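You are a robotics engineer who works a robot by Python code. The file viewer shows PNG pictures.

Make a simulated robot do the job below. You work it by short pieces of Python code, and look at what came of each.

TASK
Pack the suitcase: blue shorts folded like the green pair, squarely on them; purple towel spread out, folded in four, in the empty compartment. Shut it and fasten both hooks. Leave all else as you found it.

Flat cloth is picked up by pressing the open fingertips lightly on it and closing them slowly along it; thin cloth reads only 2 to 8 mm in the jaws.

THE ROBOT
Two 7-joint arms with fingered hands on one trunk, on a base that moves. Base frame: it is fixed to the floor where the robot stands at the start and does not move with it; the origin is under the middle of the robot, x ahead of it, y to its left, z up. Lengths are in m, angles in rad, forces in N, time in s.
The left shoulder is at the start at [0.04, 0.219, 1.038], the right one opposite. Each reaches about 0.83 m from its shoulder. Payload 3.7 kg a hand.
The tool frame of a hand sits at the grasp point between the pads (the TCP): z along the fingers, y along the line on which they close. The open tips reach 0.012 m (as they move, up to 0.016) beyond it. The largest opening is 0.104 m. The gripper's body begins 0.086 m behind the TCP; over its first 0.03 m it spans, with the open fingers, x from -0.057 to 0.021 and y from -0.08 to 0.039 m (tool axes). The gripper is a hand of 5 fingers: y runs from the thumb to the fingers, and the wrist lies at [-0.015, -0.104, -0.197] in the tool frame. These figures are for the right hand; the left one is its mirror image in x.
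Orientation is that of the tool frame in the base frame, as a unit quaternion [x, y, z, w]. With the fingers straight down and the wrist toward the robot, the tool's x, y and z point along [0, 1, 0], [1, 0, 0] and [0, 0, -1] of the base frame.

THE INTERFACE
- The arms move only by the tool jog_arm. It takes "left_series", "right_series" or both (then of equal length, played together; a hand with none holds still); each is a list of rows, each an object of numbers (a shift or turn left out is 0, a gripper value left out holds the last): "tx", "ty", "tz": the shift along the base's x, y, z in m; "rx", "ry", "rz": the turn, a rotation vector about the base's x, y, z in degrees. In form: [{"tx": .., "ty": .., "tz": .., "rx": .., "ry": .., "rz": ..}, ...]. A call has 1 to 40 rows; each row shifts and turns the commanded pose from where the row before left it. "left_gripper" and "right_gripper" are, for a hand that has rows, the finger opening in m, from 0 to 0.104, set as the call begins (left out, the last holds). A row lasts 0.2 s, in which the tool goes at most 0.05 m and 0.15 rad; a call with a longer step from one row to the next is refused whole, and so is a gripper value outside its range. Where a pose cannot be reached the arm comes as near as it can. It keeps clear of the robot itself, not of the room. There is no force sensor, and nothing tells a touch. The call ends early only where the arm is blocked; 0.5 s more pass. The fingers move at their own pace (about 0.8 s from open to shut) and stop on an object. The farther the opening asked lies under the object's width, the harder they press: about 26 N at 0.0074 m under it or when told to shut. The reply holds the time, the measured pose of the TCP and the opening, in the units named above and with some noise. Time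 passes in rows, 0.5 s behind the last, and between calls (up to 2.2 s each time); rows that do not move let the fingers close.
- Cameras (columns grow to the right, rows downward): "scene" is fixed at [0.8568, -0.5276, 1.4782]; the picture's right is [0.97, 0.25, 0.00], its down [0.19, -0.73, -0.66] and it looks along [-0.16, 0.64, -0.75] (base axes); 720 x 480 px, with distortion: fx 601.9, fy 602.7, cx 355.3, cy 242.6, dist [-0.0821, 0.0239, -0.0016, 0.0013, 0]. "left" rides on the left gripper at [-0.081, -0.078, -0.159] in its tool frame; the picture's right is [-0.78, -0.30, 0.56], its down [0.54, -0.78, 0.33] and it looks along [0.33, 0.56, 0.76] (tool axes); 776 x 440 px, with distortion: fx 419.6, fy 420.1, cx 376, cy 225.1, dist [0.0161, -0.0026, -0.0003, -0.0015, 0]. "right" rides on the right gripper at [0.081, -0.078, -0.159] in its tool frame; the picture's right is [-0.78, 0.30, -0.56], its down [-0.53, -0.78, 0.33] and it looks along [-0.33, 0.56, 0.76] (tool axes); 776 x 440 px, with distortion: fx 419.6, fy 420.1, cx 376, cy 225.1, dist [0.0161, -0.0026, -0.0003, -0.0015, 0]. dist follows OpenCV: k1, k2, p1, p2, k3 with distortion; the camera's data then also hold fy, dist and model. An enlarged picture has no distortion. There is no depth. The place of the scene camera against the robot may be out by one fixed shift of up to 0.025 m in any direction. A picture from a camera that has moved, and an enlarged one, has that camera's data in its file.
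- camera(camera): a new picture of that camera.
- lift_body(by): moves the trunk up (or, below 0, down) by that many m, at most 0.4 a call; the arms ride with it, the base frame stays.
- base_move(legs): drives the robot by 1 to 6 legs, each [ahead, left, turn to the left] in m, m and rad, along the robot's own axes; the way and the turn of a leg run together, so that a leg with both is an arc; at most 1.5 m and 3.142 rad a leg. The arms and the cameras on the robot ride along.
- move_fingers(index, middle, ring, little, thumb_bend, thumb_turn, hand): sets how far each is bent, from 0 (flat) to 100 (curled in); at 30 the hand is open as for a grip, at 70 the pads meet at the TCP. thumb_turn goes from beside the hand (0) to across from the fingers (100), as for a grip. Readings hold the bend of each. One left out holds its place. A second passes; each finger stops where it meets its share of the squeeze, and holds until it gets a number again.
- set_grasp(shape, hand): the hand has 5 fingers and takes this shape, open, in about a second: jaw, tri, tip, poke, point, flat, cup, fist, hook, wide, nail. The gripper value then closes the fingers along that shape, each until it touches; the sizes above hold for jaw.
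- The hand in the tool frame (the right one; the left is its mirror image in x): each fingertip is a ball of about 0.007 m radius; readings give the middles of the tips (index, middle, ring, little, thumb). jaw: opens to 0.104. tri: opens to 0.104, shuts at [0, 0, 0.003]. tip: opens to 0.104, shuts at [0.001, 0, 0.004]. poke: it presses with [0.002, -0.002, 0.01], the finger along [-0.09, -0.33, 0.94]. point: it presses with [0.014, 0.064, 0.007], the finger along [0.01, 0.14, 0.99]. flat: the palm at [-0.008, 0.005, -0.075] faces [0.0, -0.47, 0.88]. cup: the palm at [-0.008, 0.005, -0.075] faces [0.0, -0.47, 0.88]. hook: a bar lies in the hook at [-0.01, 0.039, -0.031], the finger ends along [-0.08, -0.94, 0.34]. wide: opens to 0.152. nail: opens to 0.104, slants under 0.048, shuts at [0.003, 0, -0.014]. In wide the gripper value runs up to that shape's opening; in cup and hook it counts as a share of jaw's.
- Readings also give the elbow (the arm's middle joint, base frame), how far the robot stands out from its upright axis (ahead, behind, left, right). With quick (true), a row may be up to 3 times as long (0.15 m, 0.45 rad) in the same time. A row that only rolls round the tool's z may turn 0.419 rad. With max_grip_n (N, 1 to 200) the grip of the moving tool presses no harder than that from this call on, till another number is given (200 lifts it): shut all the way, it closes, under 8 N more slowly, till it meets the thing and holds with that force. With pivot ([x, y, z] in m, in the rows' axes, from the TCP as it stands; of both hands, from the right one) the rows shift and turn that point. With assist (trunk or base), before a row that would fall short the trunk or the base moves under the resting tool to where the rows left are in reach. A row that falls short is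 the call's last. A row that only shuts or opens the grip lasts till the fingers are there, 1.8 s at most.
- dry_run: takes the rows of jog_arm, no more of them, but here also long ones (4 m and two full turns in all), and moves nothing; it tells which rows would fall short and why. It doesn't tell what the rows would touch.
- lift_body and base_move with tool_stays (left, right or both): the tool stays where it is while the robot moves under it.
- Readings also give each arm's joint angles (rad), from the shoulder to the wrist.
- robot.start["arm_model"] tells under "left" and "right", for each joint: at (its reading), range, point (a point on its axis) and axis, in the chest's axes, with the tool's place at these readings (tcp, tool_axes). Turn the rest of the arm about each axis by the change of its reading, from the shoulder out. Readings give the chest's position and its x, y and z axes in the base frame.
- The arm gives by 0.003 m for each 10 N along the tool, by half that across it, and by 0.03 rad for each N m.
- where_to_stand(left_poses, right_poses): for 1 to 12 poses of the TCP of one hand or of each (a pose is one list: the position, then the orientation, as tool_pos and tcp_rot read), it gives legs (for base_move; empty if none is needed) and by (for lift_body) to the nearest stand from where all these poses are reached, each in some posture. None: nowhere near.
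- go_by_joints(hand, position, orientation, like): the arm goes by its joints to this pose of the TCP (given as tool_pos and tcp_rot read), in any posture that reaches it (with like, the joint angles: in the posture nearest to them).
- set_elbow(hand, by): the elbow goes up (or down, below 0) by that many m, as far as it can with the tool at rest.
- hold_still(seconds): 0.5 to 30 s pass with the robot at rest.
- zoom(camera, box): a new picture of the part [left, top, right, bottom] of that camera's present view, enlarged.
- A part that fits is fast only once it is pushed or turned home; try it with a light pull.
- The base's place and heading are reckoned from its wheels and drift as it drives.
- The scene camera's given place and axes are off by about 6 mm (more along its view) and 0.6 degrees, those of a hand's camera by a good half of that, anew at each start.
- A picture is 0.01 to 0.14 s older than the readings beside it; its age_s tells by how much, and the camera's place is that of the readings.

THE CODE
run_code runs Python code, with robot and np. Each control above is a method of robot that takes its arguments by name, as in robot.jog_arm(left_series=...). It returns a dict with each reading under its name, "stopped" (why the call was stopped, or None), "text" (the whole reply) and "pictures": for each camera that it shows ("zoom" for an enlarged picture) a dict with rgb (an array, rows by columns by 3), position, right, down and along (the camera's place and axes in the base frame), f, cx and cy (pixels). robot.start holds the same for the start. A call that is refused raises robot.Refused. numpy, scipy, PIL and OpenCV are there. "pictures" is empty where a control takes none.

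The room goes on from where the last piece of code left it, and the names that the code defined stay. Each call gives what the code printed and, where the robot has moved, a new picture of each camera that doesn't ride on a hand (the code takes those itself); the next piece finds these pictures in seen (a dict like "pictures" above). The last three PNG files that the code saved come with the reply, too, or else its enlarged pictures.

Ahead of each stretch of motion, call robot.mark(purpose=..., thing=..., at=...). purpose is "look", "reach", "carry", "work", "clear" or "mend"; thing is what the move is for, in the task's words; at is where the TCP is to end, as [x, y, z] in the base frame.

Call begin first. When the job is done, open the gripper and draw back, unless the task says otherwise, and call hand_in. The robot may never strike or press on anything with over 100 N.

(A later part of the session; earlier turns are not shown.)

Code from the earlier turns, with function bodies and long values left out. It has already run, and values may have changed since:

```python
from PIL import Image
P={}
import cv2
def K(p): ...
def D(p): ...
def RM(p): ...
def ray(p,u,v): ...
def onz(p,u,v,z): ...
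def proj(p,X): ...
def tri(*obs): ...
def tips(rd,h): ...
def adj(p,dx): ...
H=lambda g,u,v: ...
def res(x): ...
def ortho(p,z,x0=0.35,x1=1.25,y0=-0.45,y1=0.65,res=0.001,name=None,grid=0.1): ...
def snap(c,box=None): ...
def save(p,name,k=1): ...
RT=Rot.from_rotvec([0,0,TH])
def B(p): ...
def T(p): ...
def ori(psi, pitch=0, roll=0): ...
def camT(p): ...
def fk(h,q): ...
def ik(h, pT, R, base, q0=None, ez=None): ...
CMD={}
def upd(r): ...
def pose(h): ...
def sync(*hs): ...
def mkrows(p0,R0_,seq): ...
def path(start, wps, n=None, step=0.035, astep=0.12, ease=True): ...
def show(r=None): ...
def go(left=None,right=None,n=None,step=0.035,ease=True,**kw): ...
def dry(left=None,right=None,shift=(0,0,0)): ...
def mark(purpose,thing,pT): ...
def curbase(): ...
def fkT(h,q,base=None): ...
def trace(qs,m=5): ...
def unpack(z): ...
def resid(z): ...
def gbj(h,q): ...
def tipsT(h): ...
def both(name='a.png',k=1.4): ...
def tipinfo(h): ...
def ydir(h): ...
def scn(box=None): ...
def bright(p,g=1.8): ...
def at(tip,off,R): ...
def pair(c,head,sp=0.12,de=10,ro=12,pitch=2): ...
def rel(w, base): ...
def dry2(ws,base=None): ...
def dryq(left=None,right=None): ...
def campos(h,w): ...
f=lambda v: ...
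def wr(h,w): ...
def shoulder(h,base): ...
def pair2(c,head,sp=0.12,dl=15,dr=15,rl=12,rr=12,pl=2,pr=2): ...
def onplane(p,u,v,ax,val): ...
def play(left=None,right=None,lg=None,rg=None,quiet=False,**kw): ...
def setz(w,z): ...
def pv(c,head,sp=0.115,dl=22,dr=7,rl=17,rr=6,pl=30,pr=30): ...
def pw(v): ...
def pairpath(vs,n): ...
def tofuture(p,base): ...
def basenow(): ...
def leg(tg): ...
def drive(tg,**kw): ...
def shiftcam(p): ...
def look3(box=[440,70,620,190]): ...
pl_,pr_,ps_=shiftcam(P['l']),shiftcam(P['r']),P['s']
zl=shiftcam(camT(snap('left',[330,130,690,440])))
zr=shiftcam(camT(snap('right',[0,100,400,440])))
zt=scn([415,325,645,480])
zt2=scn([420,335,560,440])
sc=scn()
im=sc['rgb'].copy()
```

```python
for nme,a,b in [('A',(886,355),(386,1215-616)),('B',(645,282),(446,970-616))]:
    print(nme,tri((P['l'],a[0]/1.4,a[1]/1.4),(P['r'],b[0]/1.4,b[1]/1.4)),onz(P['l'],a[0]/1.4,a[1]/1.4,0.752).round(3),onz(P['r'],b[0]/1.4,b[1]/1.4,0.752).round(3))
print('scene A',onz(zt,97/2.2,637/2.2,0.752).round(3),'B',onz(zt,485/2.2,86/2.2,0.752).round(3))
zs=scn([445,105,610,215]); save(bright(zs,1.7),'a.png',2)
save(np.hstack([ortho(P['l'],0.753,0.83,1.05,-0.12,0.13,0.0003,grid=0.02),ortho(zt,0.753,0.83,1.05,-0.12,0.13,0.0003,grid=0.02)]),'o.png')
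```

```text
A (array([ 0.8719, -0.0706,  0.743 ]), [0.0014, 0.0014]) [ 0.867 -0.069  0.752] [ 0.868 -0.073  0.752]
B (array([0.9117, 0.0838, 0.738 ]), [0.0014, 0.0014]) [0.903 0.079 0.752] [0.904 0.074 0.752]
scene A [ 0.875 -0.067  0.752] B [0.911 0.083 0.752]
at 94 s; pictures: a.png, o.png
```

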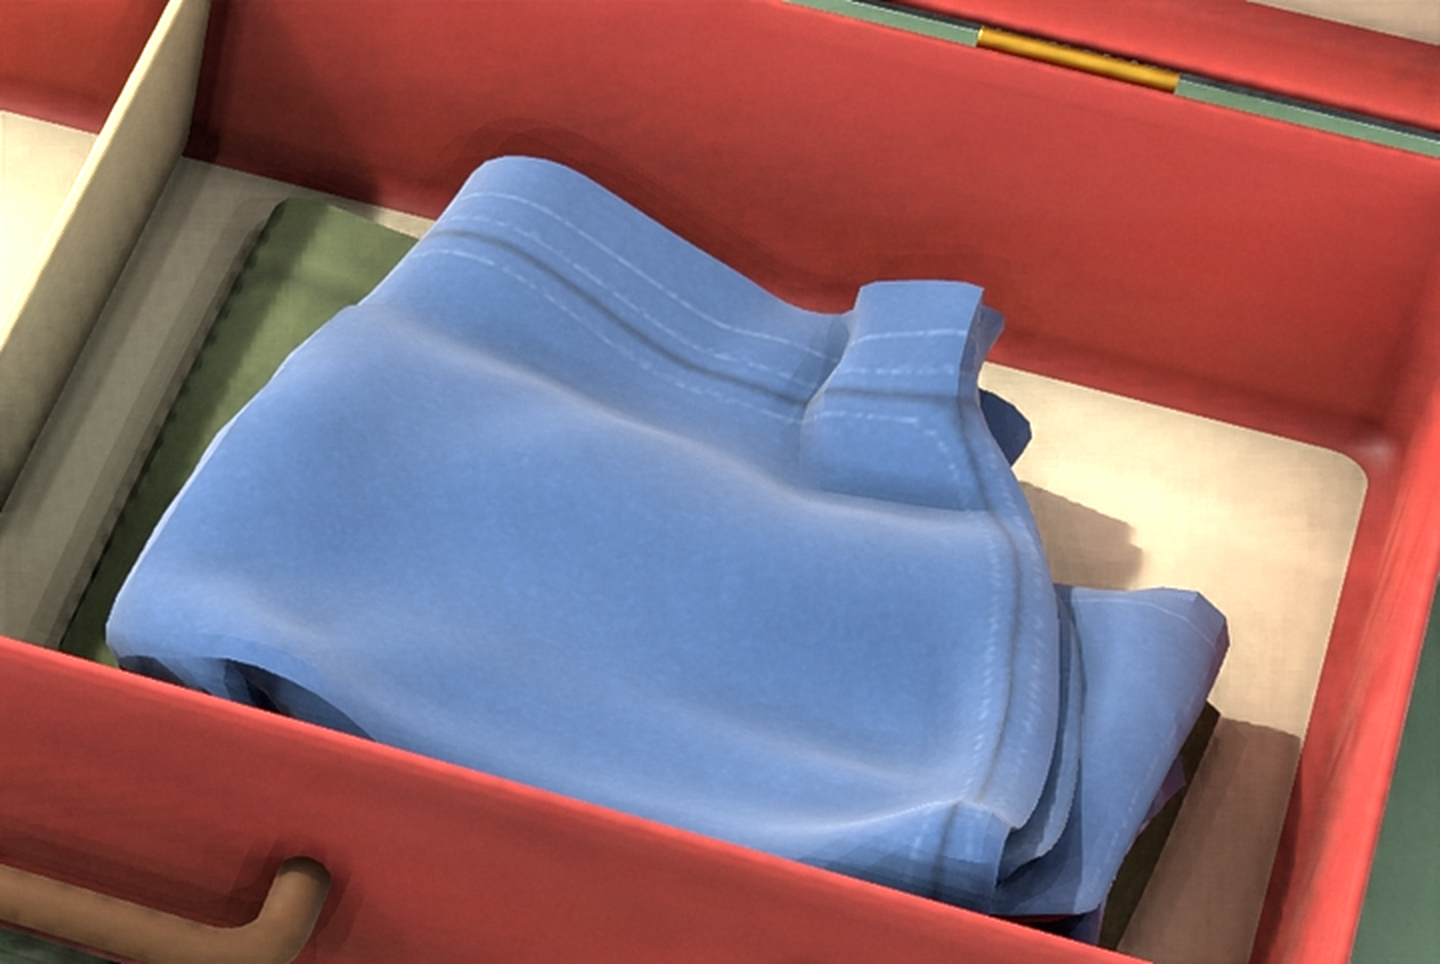

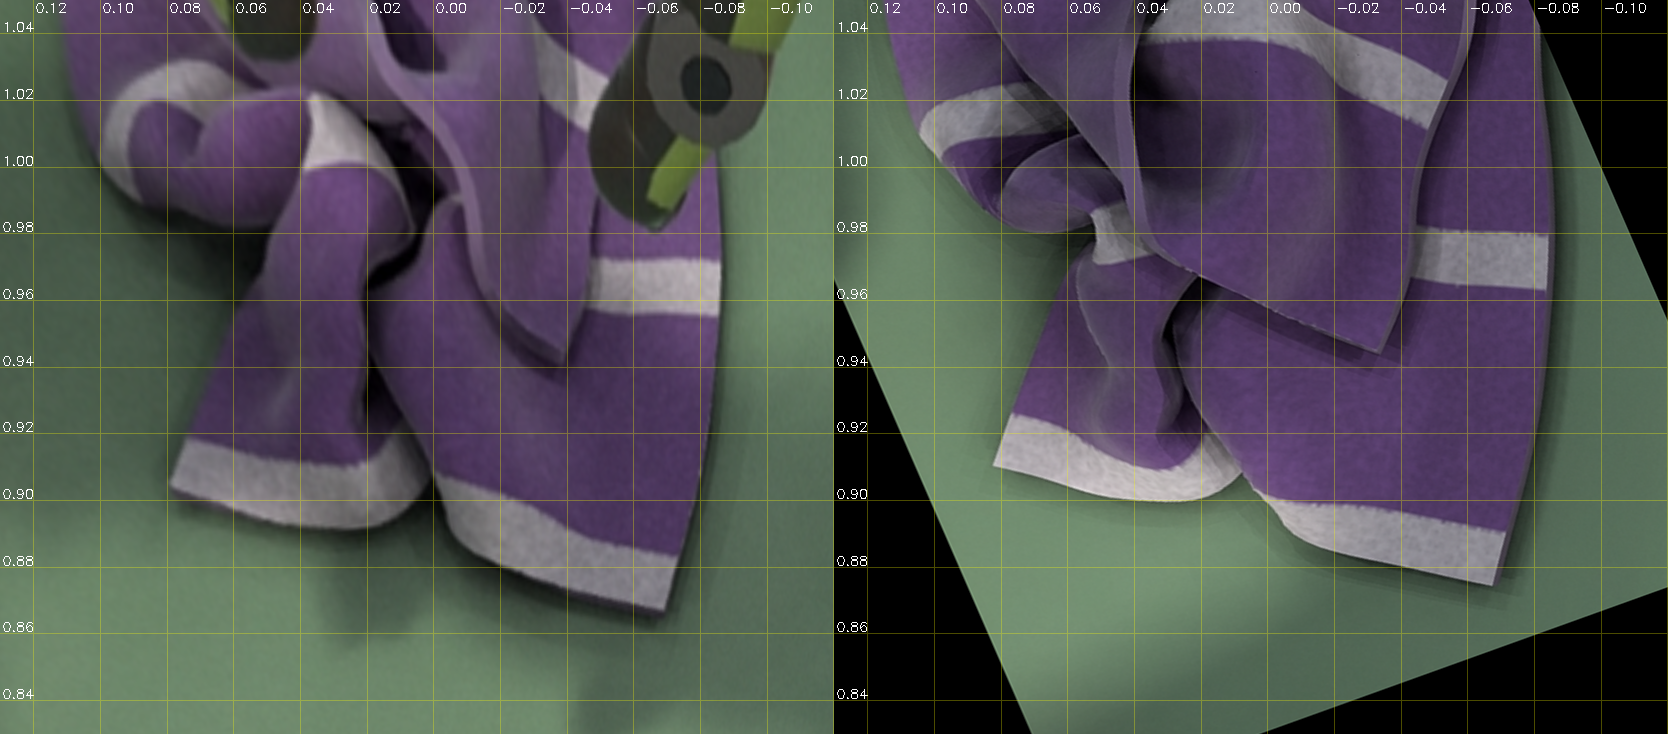

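```python
zs=scn([525,125,600,175]); 
g=lambda p,ga=0.55:(255*(np.clip((p['rgb'] if isinstance(p,dict) else p)/255.*1.2,0,1))**ga).astype('u1')
save(g(zs),'a.png',2)
zr_=snap('right',[250,0,400,80]); save(g(zr_),'b.png',1.6)
im=Image.fromarray(g(zr)).crop((400,60,560,300)).resize((800,1200),Image.LANCZOS); im.save('c.png')
```

```text
at 94 s; pictures: a.png, b.png, c.png
```

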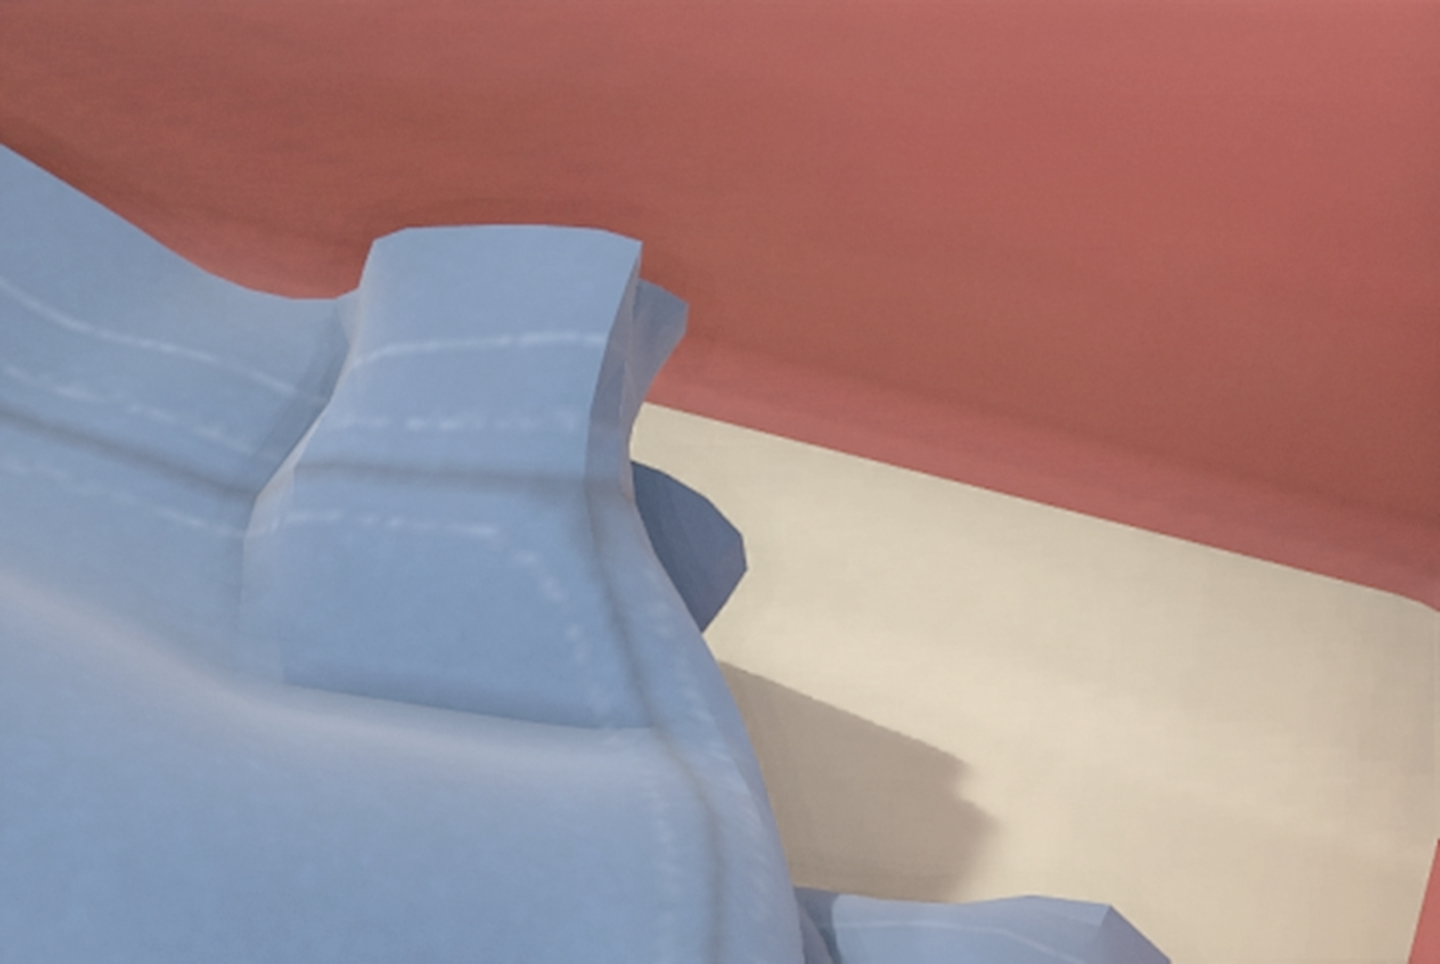

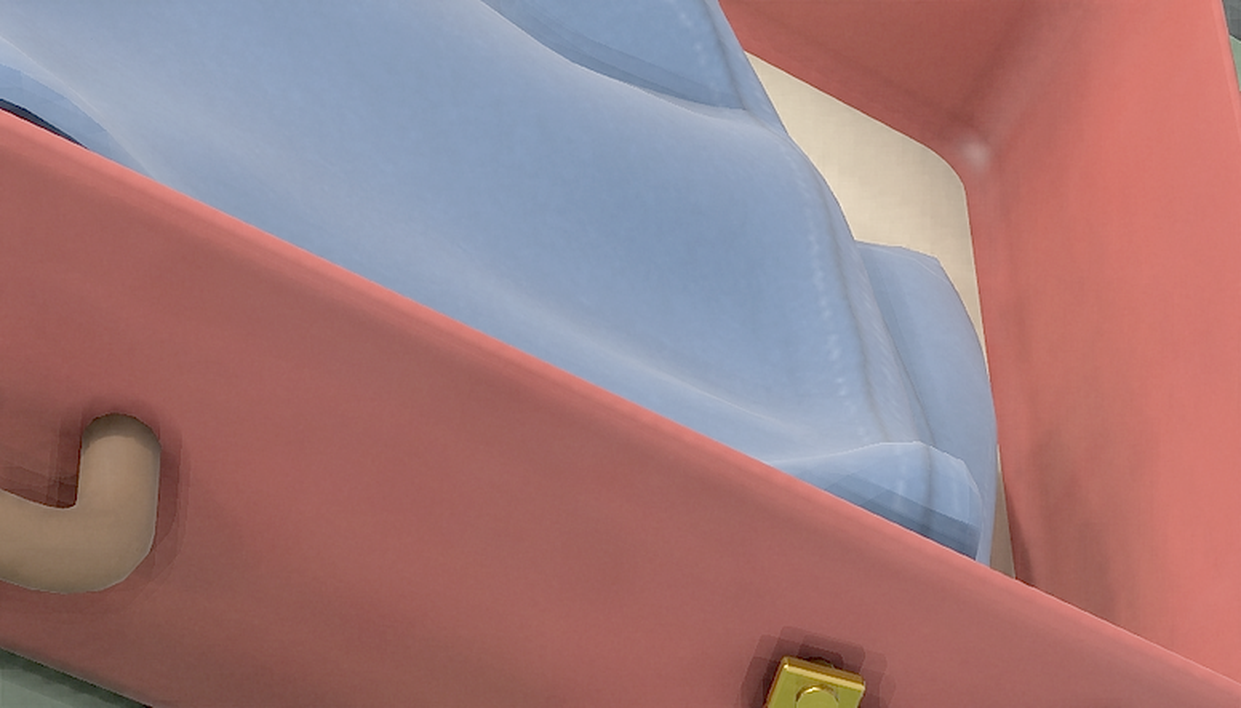

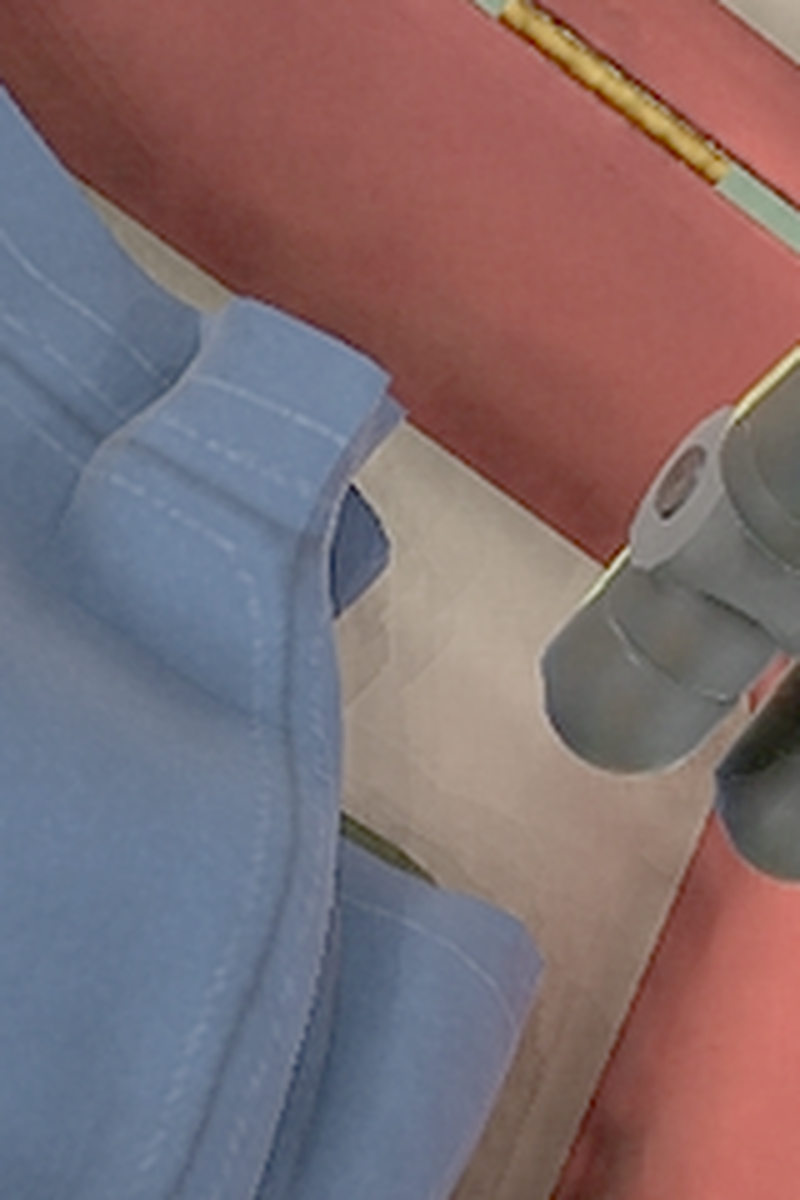

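```python
OFF=np.array([0.007,0.004,0])
def spheres(h,w):
    m=1 if h=='right' else -1
    S_=[([0.081,-0.085,-0.168],0.027),([0.04,-0.085,-0.168],0.012),([-0.015,-0.104,-0.197],0.048),([-0.015,-0.065,-0.145],0.04),([-0.017,-0.03,-0.11],0.042),([-0.017,0.005,-0.08],0.04),([0,-0.045,-0.07],0.02),([0,-0.03,-0.02],0.013),([0.004,0.035,-0.035],0.013),([0.004,0.028,0],0.009),([-0.035,0.03,-0.03],0.02)]
    R=RT.inv()*w[1]; return np.array([w[0]+R.apply([m*p[0],p[1],p[2]]) for p,_ in S_]),np.array([r for _,r in S_])
def gap(a,b):
    A,ra=spheres('left',a);Bq,rb=spheres('right',b)
    return float((np.linalg.norm(A[:,None]-Bq[None],axis=2)-ra[:,None]-rb[None]).min())
def gaps(a,b): return [round(gap(i,j),3) for i,j in zip(a,b)]
dv=lambda a:np.array([np.cos(np.radians(a)),np.sin(np.radians(a)),0])
pA=np.array([0.868,-0.070,0])+0.031*dv(32); pB=np.array([0.904,0.078,0])+0.028*dv(-58)
Lw=[((0.80,0.10,0.89),ori(-10,5,-10)),((0.905,0.07,0.825),ori(-52,0,-2)),(pB+[0,0,0.785],ori(-58))]
Rw=[((0.868,-0.075,0.88),ori(50,5,4)),((0.888,-0.06,0.82),ori(35,0,0)),(pA+[0,0,0.785],ori(32))]
a=path(CMD['left'],Lw,18); b=path(CMD['right'],Rw,18); print(gap(CMD['left'],CMD['right']),gaps(a,b)); r=dryq(a,b)
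if min(gaps(a,b))>0.01 and 'every row' in r['text']:
    play(a,b,lg=0.028,rg=0.036); print(tipsT('left').round(3),tipsT('right').round(3)); both()
```

```text
0.040148945114323736 [0.05, 0.061, 0.074, 0.087, 0.1, 0.111, 0.12, 0.125, 0.126, 0.12, 0.109, 0.096, 0.084, 0.072, 0.061, 0.052, 0.041, 0.029]
['every row is in reach']
left T [0.9198 0.0547 0.7848] err [ 0.9  0.4 -0.2] aerr 0.5 w 0.0274 elb [0.62 0.27 1.06] q [1.326, 0.127, -1.63, 0.616, 1.937, -0.78, -0.733]
right T [ 0.8942 -0.0543  0.7848] err [-0.1 -0.7 -0.2] aerr 0.4 w 0.0359 elb [ 0.57 -0.29  1.  ] q [1.066, 0.405, -1.168, 1.178, 0.991, -0.911, 0.148]
t 99.1 base [0.2741, -0.003, -0.164] chest [0.2747, -0.0053, 1.135]
[[0.925 0.033 0.78 ]
 [0.941 0.042 0.781]
 [0.954 0.051 0.784]
 [0.968 0.057 0.797]
 [0.908 0.074 0.781]] [[ 0.912 -0.036  0.781]
 [ 0.921 -0.051  0.78 ]
 [ 0.931 -0.065  0.785]
 [ 0.941 -0.076  0.797]
 [ 0.872 -0.068  0.782]]
at 99 s; pictures: scene, a.png
```

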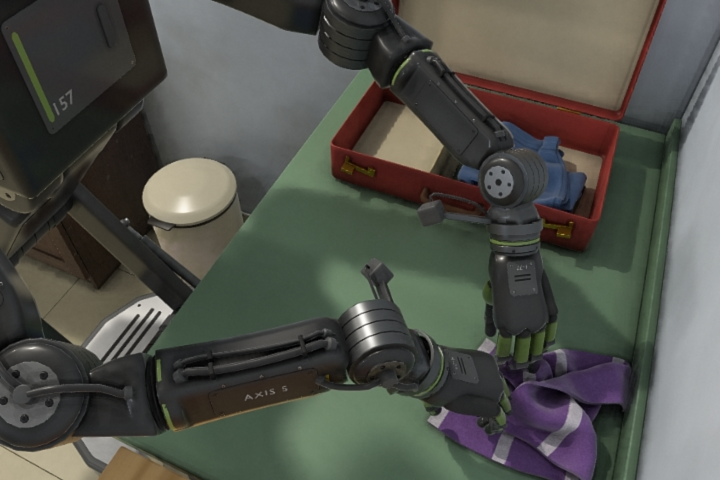

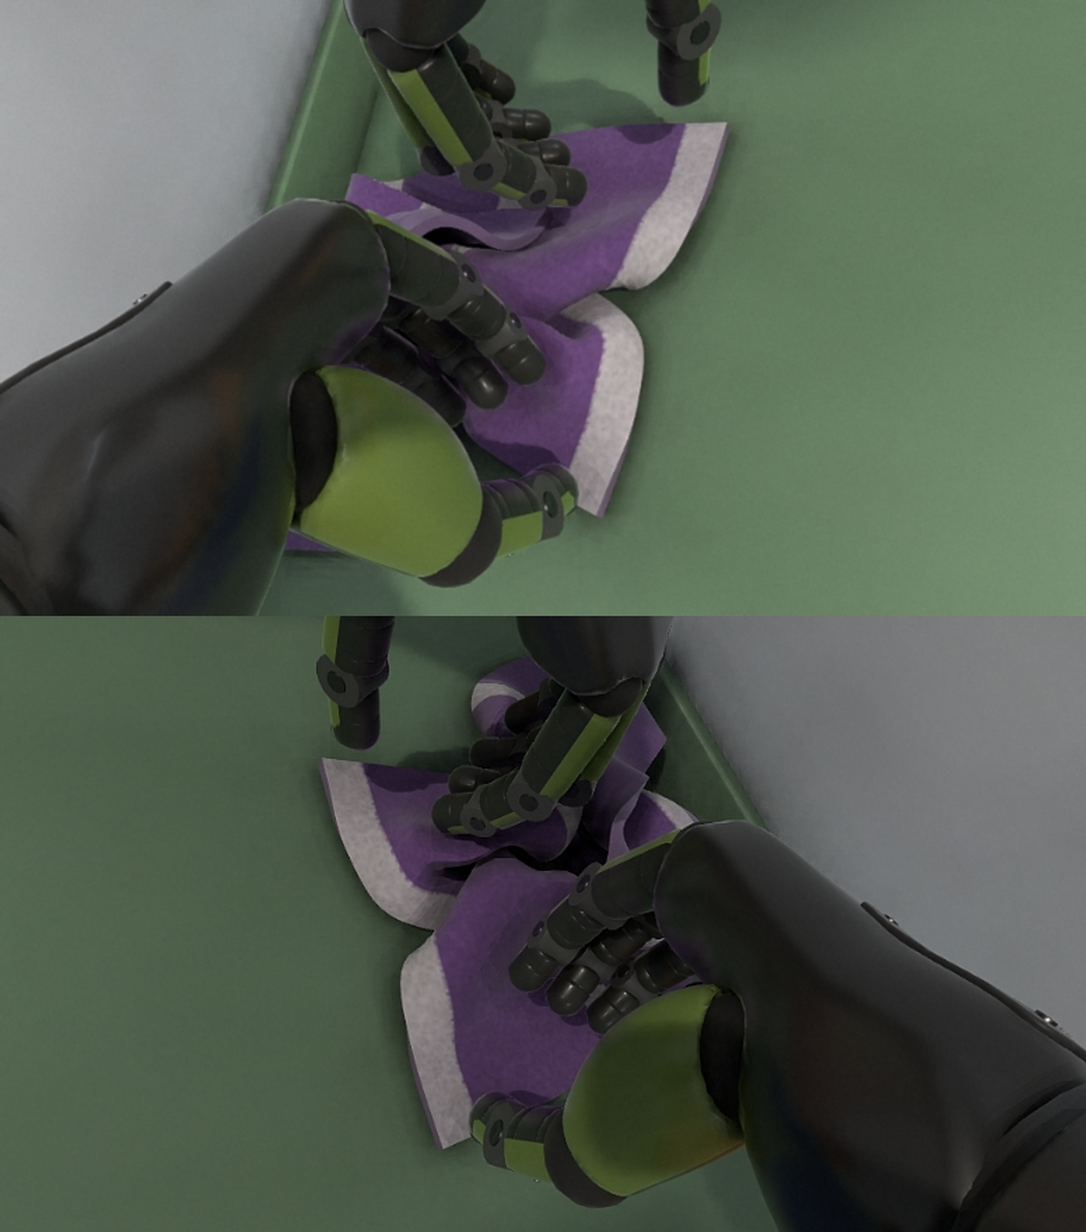

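```python
A_,_e=tri((P['l'],728/1.4,123/1.4),(P['r'],443/1.4,(1147-616)/1.4)); B_,_e2=tri((P['l'],600/1.4,517/1.4),(P['r'],323/1.4,(758-616)/1.4)); print(A_,_e,B_,_e2)
print(onz(P['r'],443/1.4,(1147-616)/1.4,0.751).round(3),onz(P['l'],600/1.4,517/1.4,0.753).round(3))
print('thumb check',tri((P['l'],681/1.4,85/1.4),(P['r'],497/1.4,(1120-616)/1.4)),tri((P['l'],552/1.4,490/1.4),(P['r'],357/1.4,(728-616)/1.4)))
pA=np.r_[A_[:2],0]+0.032*dv(32); pB=np.r_[B_[:2],0]+0.029*dv(-58); print(pA,pB)
go(left=[(pB+[0,0,0.762],ori(-58))],right=[(pA+[0,0,0.760],ori(32))],n=4,lg=0.028,rg=0.036,quiet=True); tipinfo('left');tipinfo('right'); both()
```

```text
[ 0.8735 -0.0756  0.743 ] [0.0026, 0.0026] [0.9152 0.081  0.7354] [0.0016, 0.0016]
[ 0.867 -0.073  0.751] [0.908 0.081 0.753]
thumb check (array([ 0.8811, -0.0728,  0.7736]), [0.003, 0.003]) (array([0.9181, 0.0751, 0.7646]), [0.0027, 0.0027])
[ 0.90063754 -0.05864258  0.        ] [0.93056766 0.05640661 0.        ]
left z cmd 0.762 meas 0.7631 tips [[-0.0061, 0.0199, 0.0044], [0.0109, 0.0208, 0.0028], [-0.0003, -0.0228, 0.0036]] w 0.0275
right z cmd 0.76 meas 0.7607 tips [[0.0058, 0.025, 0.0036], [-0.0113, 0.0249, 0.0045], [0.0003, -0.0263, 0.0026]] w 0.036
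at 100 s; pictures: scene, a.png
```

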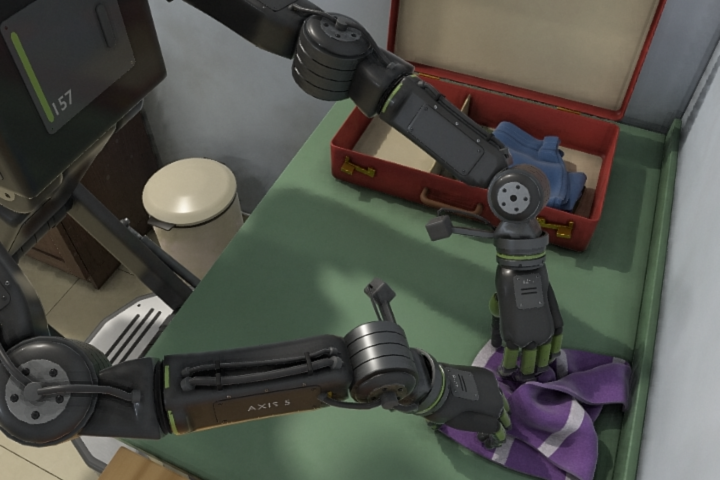

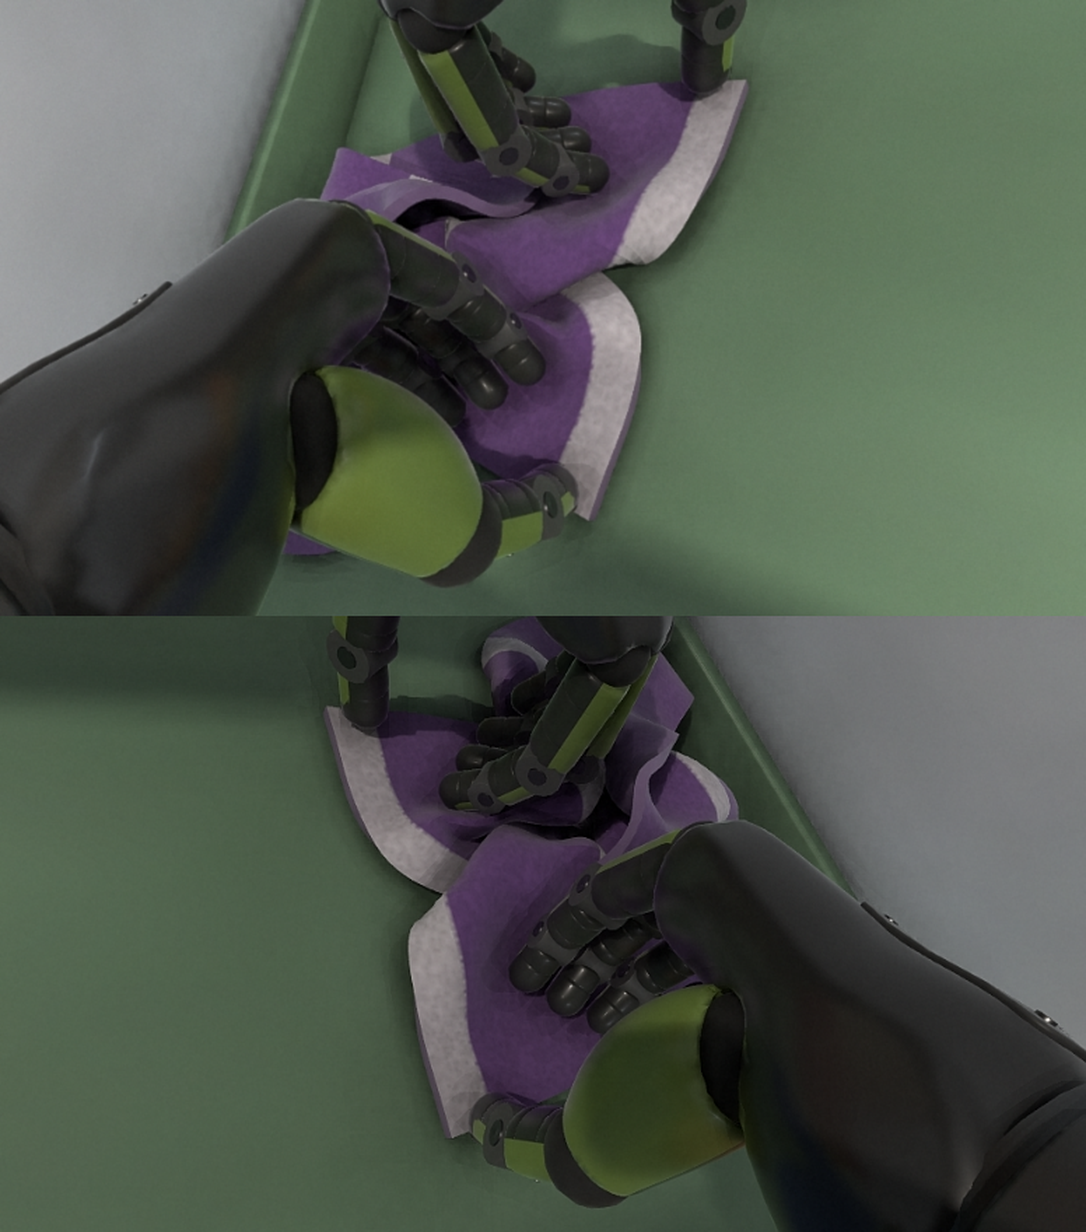

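```python
mark('work','purple towel, pinch the corners',(0.915,0.0,0.76))
WL=(pB+[0,0,0.7605],ori(-58)); WR=(pA+[0,0,0.758],ori(32))
for wl,wr_ in ((0.028,0.036),(0.016,0.02),(0,0)):
    go(left=[WL],right=[WR],n=1,lg=wl,rg=wr_,quiet=True); tipinfo('left');tipinfo('right')
i1=np.vstack([snap('left')['rgb'],snap('right')['rgb']])
mark('work','purple towel, spread out',(0.85,0.02,1.12))
go(left=[(WL[0]+[-0.003,0.003,0.02],ori(-56)),((0.905,0.085,0.84),ori(-45))],right=[(WR[0]+[0,-0.002,0.02],ori(32)),((0.895,-0.075,0.84),ori(35))],n=6,lg=0,rg=0)
i2=np.vstack([snap('left')['rgb'],snap('right')['rgb']]); save(bright(np.hstack([i1,i2]),1.3),'a.png',1.2)
```

```text
left z cmd 0.7605 meas 0.7629 tips [[-0.0055, 0.0211, 0.0038], [0.0112, 0.0212, 0.0041], [-0.0003, -0.0228, 0.0036]] w 0.0279
right z cmd 0.758 meas 0.7596 tips [[0.0058, 0.025, 0.0036], [-0.0113, 0.0249, 0.0045], [0.0003, -0.0263, 0.0026]] w 0.0364
left z cmd 0.7605 meas 0.7614 tips [[-0.006, 0.0096, 0.0024], [0.0109, 0.0139, 0.0016], [-0.001, -0.0044, -0.001]] w 0.0184
right z cmd 0.758 meas 0.7596 tips [[0.0057, 0.0182, 0.0041], [-0.0118, 0.0183, 0.004], [0.0006, -0.0192, 0.0032]] w 0.024
left z cmd 0.7605 meas 0.7613 tips [[-0.0074, 0.0097, 0.0029], [0.009, 0.006, 0.0022], [-0.0003, 0.0037, -0.0025]] w 0.0061
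right z cmd 0.758 meas 0.7585 tips [[0.006, 0.0095, 0.0023], [-0.0099, 0.012, 0.0021], [0.0017, 0.0006, -0.0035]] w 0.0122
left T [0.9059 0.0857 0.8401] err [0.9 0.7 0.1] aerr 0.8 w 0.0 elb [0.61 0.35 1.11] q [1.522, 0.353, -1.836, 1.079, 1.735, -0.648, -0.108]
right T [ 0.8943 -0.0752  0.8396] err [-0.7 -0.2 -0.4] aerr 0.6 w 0.0 elb [ 0.57 -0.32  1.02] q [1.143, 0.483, -1.14, 1.258, 1.107, -0.998, 0.072]
t 104.3 base [0.2741, -0.0031, -0.164] chest [0.2748, -0.0049, 1.1347]
at 105 s; pictures: scene, a.png
```

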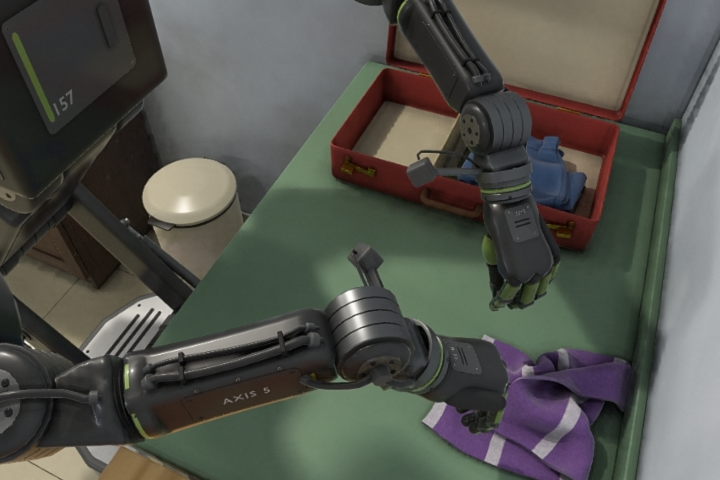

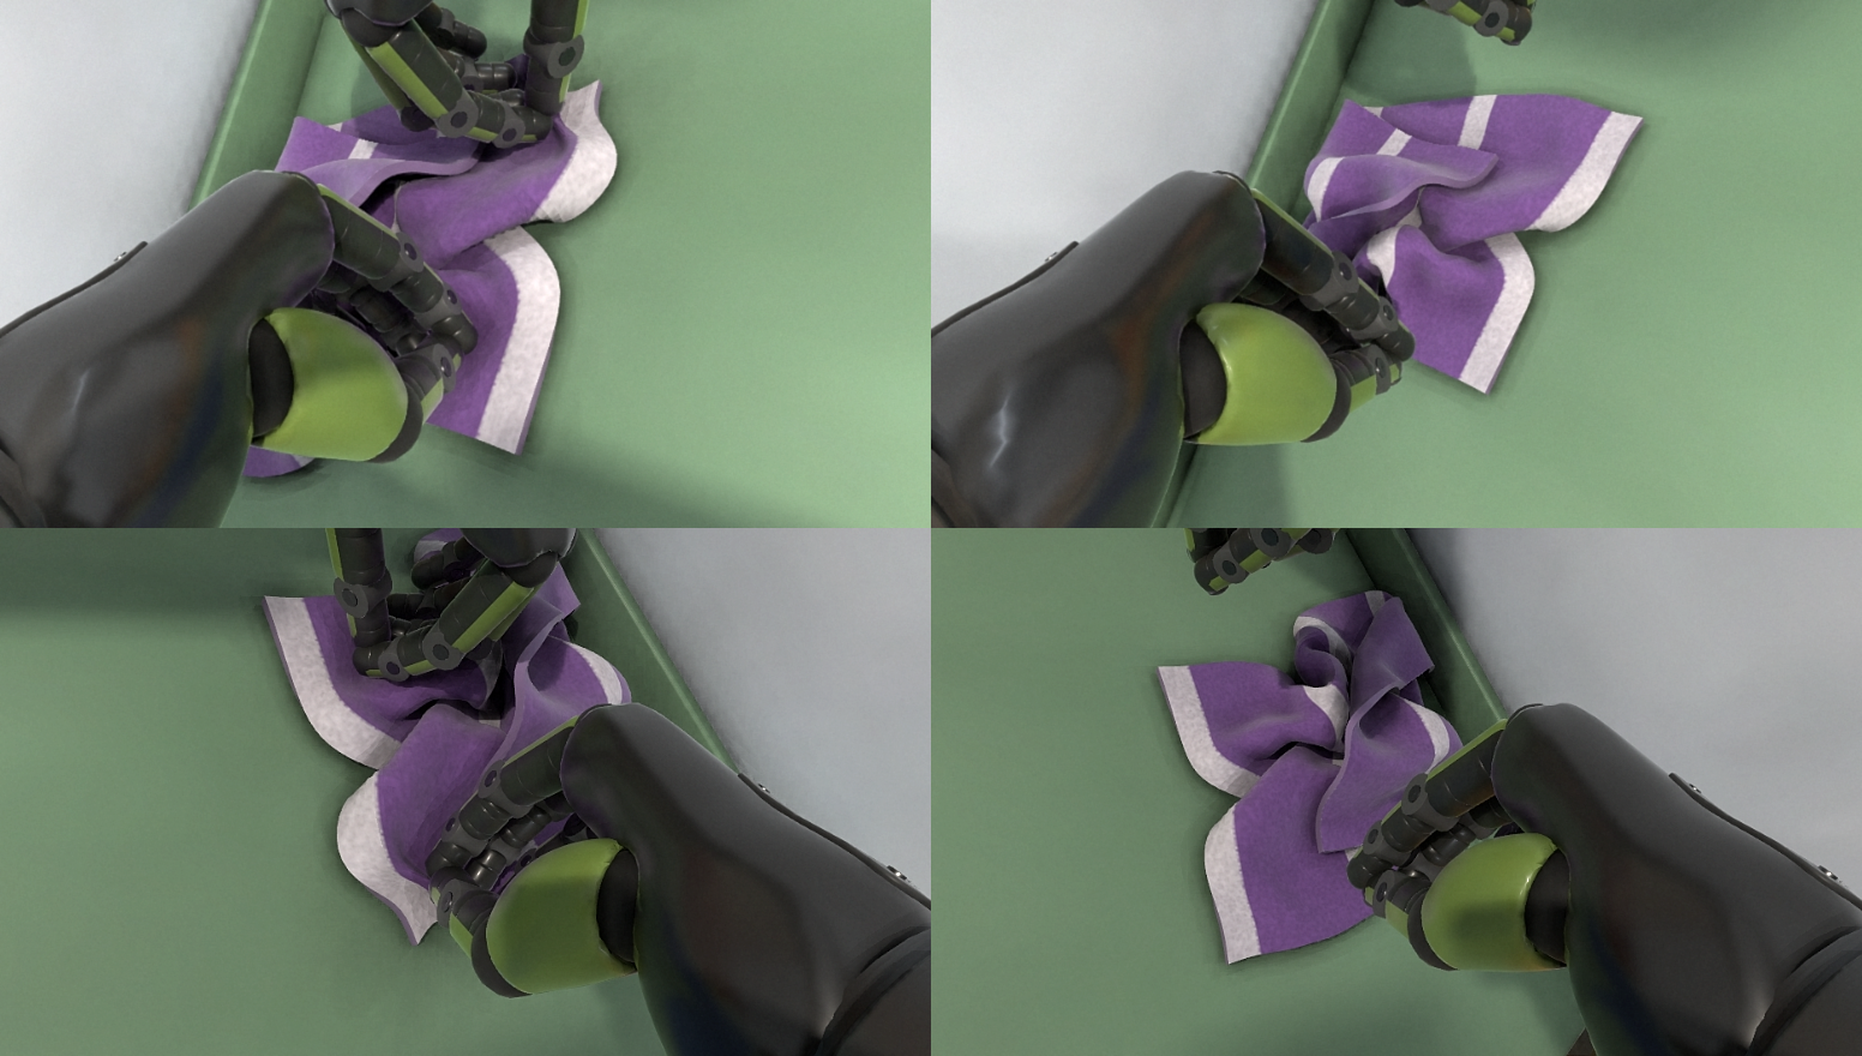

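```python
P['l']=camT(snap('left'));P['r']=camT(snap('right'))
zl=camT(snap('left',[300,50,640,350])); zr=camT(snap('right',[150,30,470,390]))
save(np.hstack([bright(ortho(zl,0.752,0.84,1.03,-0.11,0.12,0.0003,grid=0.02),1.4),bright(ortho(zr,0.752,0.84,1.03,-0.11,0.12,0.0003,grid=0.02),1.7)]),'o.png')
save(np.vstack([bright(zl,1.4),bright(zr,1.7)]),'a.png',1.5)
```

```text
at 107 s; pictures: o.png, a.png
```

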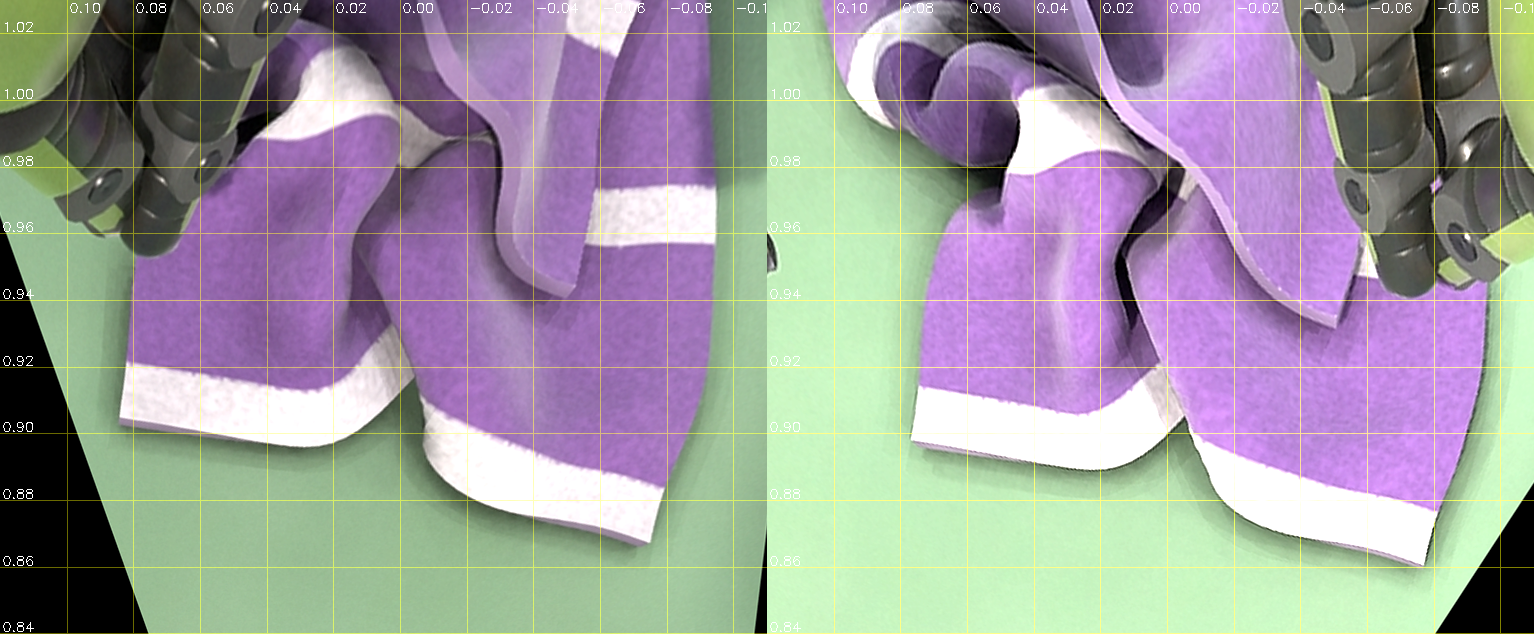

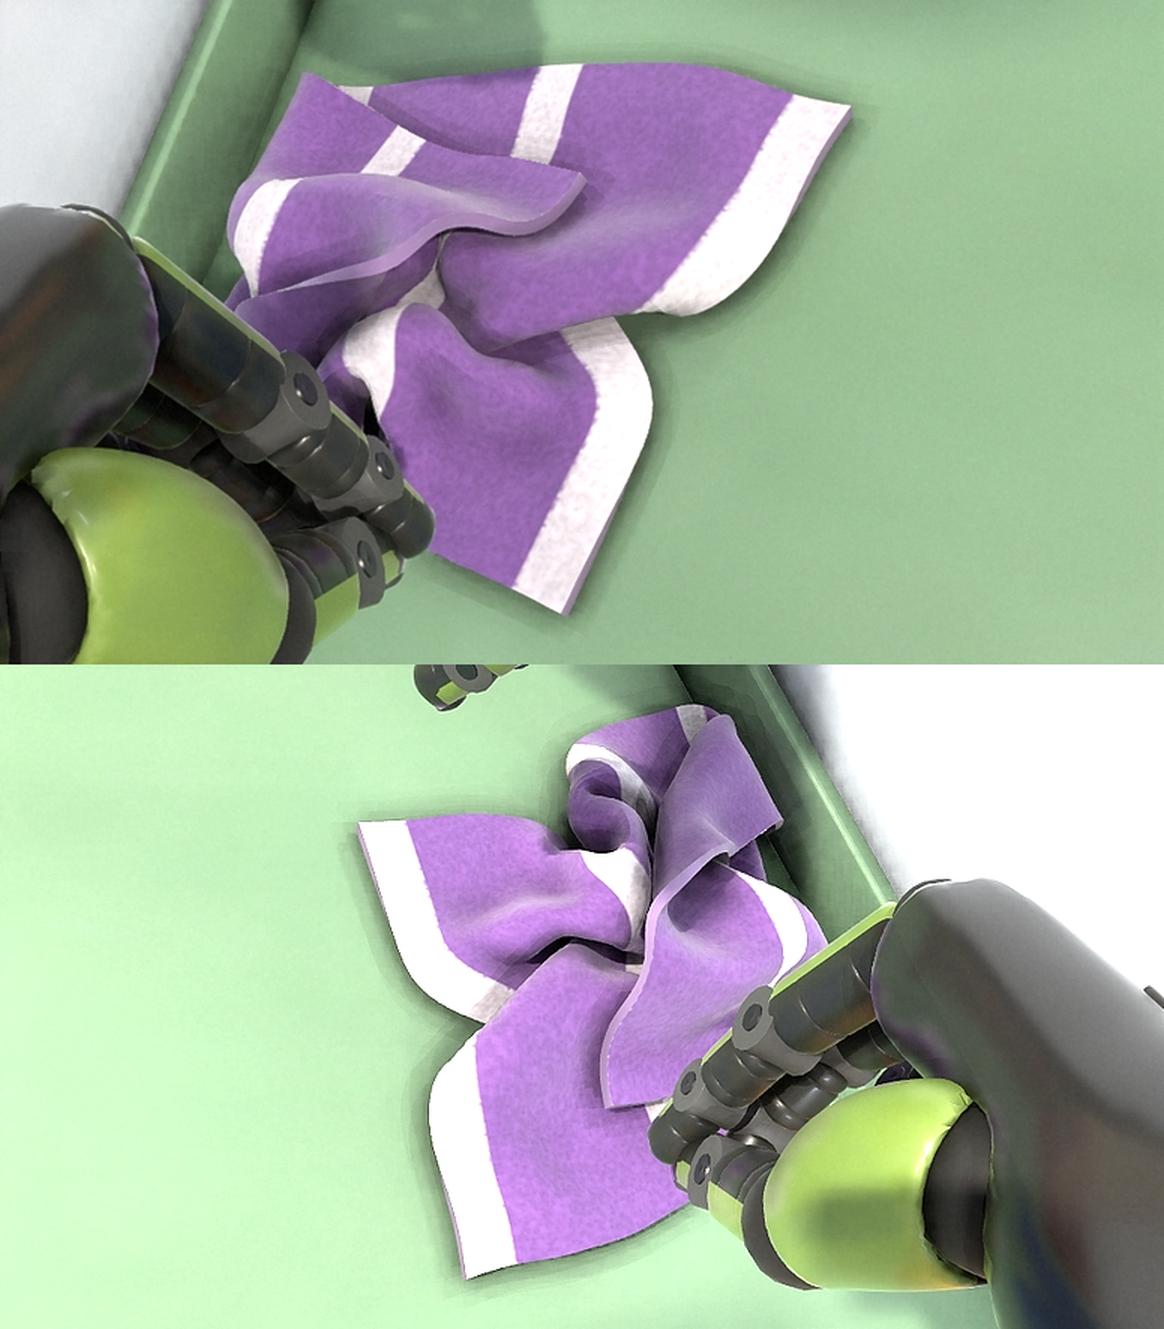

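```python
thumb=lambda w:[0,-(w/2+0.0085),0.003]
WL=at((0.914,0.073,0.7590),thumb(0.05),ori(-55,4)); WR=at((0.871,-0.0685,0.7560),thumb(0.05),ori(40,3))
up=lambda w,d:(w[0]+[0,0,d],w[1])
a=path(CMD['left'],[up(WL,0.03),up(WL,0.001)],8); b=path(CMD['right'],[up(WR,0.03),up(WR,0.001)],8); print(gaps(a,b)); r=dryq(a,b)
mark('mend','purple towel, pinch the corners again',(0.915,0.0,0.76))
if min(gaps(a,b))>0.004:
    play(a,b,lg=0.05,rg=0.05,quiet=True); tipinfo('left');tipinfo('right'); print(tipsT('left').round(4),tipsT('right').round(4)); both()
```

```text
[0.068, 0.051, 0.037, 0.028, 0.024, 0.024, 0.023, 0.023]
['every row is in reach']
left z cmd 0.7653 meas 0.7669 tips [[-0.0069, 0.0313, 0.0039], [0.0101, 0.0311, 0.0037], [0.0, -0.0333, 0.0036]] w 0.0486
right z cmd 0.7617 meas 0.7626 tips [[0.0059, 0.0323, 0.0044], [-0.0105, 0.0323, 0.0032], [-0.0003, -0.0335, 0.0033]] w 0.0491
[[0.9469 0.0158 0.7656]
 [0.9607 0.0256 0.7658]
 [0.9743 0.0348 0.7693]
 [0.9889 0.0427 0.7818]
 [0.916  0.0728 0.7606]] [[ 0.9164 -0.0225  0.76  ]
 [ 0.9268 -0.0351  0.7611]
 [ 0.9378 -0.0492  0.7641]
 [ 0.9491 -0.0592  0.7764]
 [ 0.8698 -0.0692  0.7575]]
at 111 s; pictures: scene, a.png
```

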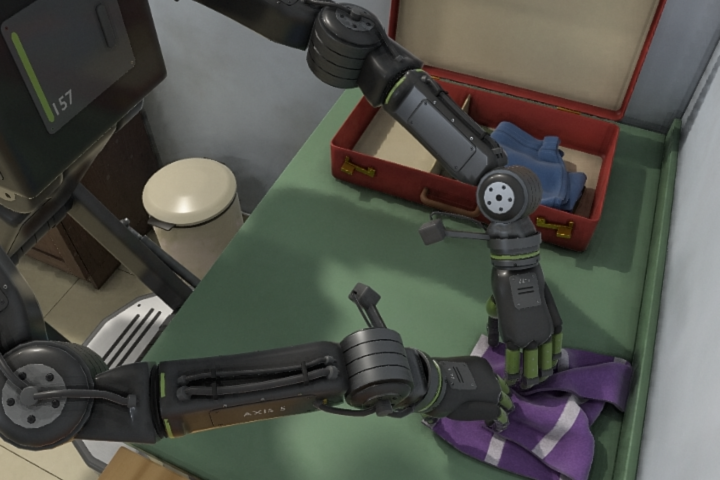

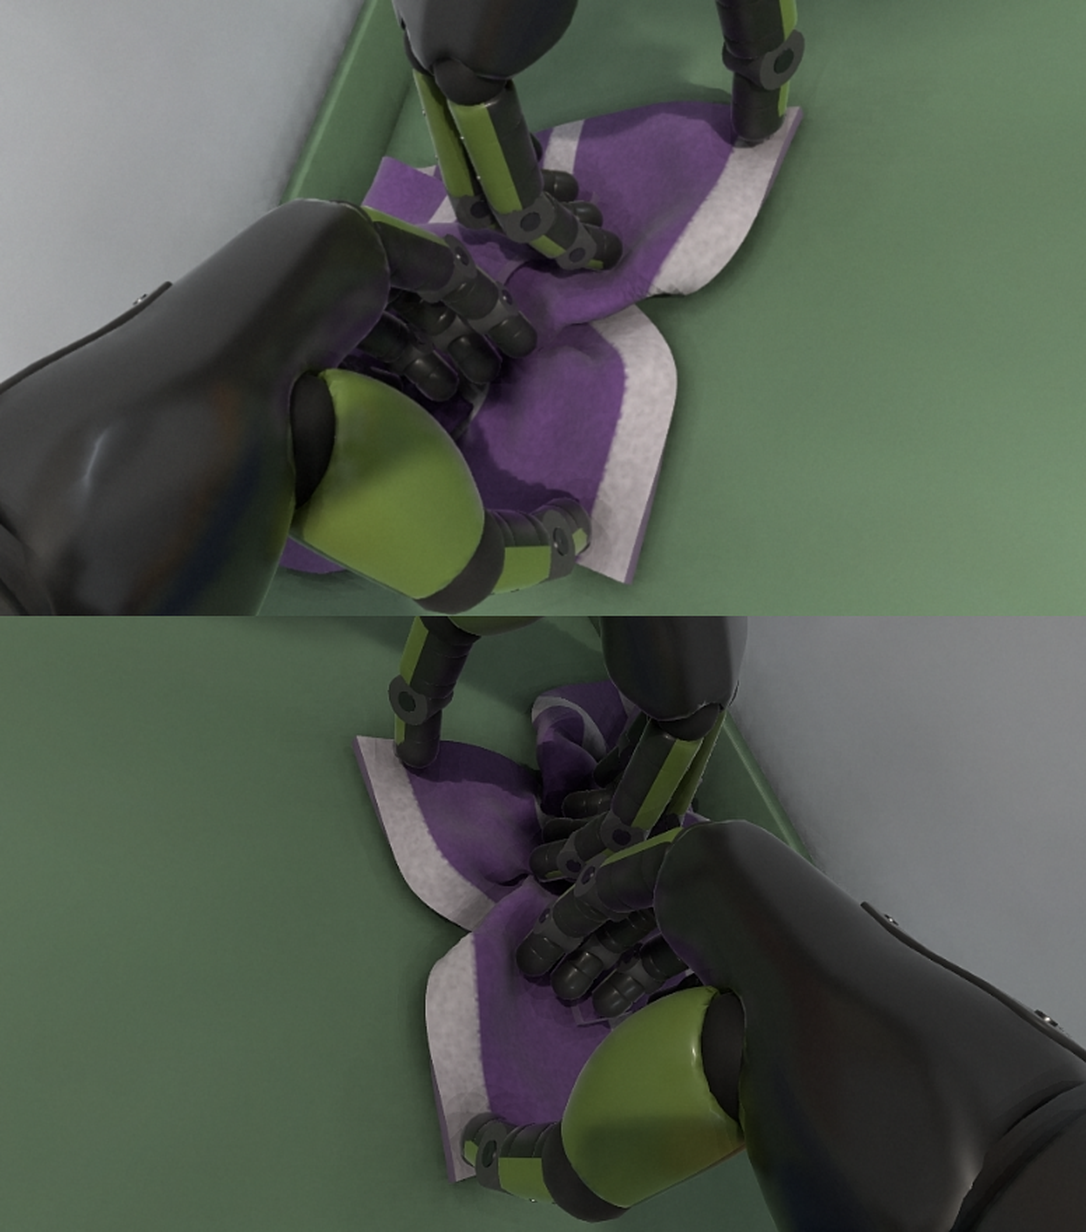

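```python
WL=at((0.914,0.073,0.7578),thumb(0.05),ori(-55,7)); WR=at((0.871,-0.0685,0.7552),thumb(0.05),ori(40,3))
ims=[]
for k,(wd,dl_,dr_) in enumerate(((0.05,0,0),(0.038,-0.0008,-0.0003),(0.026,-0.002,-0.0008))):
    go(left=[up(WL,dl_)],right=[up(WR,dr_)],n=1,lg=wd,rg=wd,quiet=True); tipinfo('left');tipinfo('right')
    if k: ims.append(np.vstack([snap('left')['rgb'],snap('right')['rgb']]))
save(bright(np.hstack(ims),1.4),'a.png',1.2)
```

```text
left z cmd 0.7649 meas 0.7665 tips [[-0.0065, 0.0331, 0.0041], [0.0108, 0.0319, 0.0033], [0.0, -0.0333, 0.0036]] w 0.051
right z cmd 0.7599 meas 0.7615 tips [[0.0059, 0.0323, 0.0044], [-0.0105, 0.0323, 0.0032], [-0.0003, -0.0335, 0.0033]] w 0.05
left z cmd 0.7641 meas 0.7656 tips [[-0.0055, 0.0239, 0.0022], [0.0108, 0.0254, 0.0033], [0.0005, -0.0215, 0.002]] w 0.0382
right z cmd 0.7596 meas 0.7608 tips [[0.0063, 0.0241, 0.0029], [-0.0108, 0.025, 0.0032], [0.0, -0.0197, 0.0012]] w 0.0376
left z cmd 0.7629 meas 0.7646 tips [[-0.0052, 0.0145, 0.0029], [0.0105, 0.0187, 0.0027], [-0.0005, -0.0139, 0.0017]] w 0.0211
right z cmd 0.7591 meas 0.7599 tips [[0.0055, 0.0164, 0.0031], [-0.0107, 0.0167, 0.0045], [0.0008, -0.014, 0.0012]] w 0.0201
at 114 s; pictures: scene, a.png
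```

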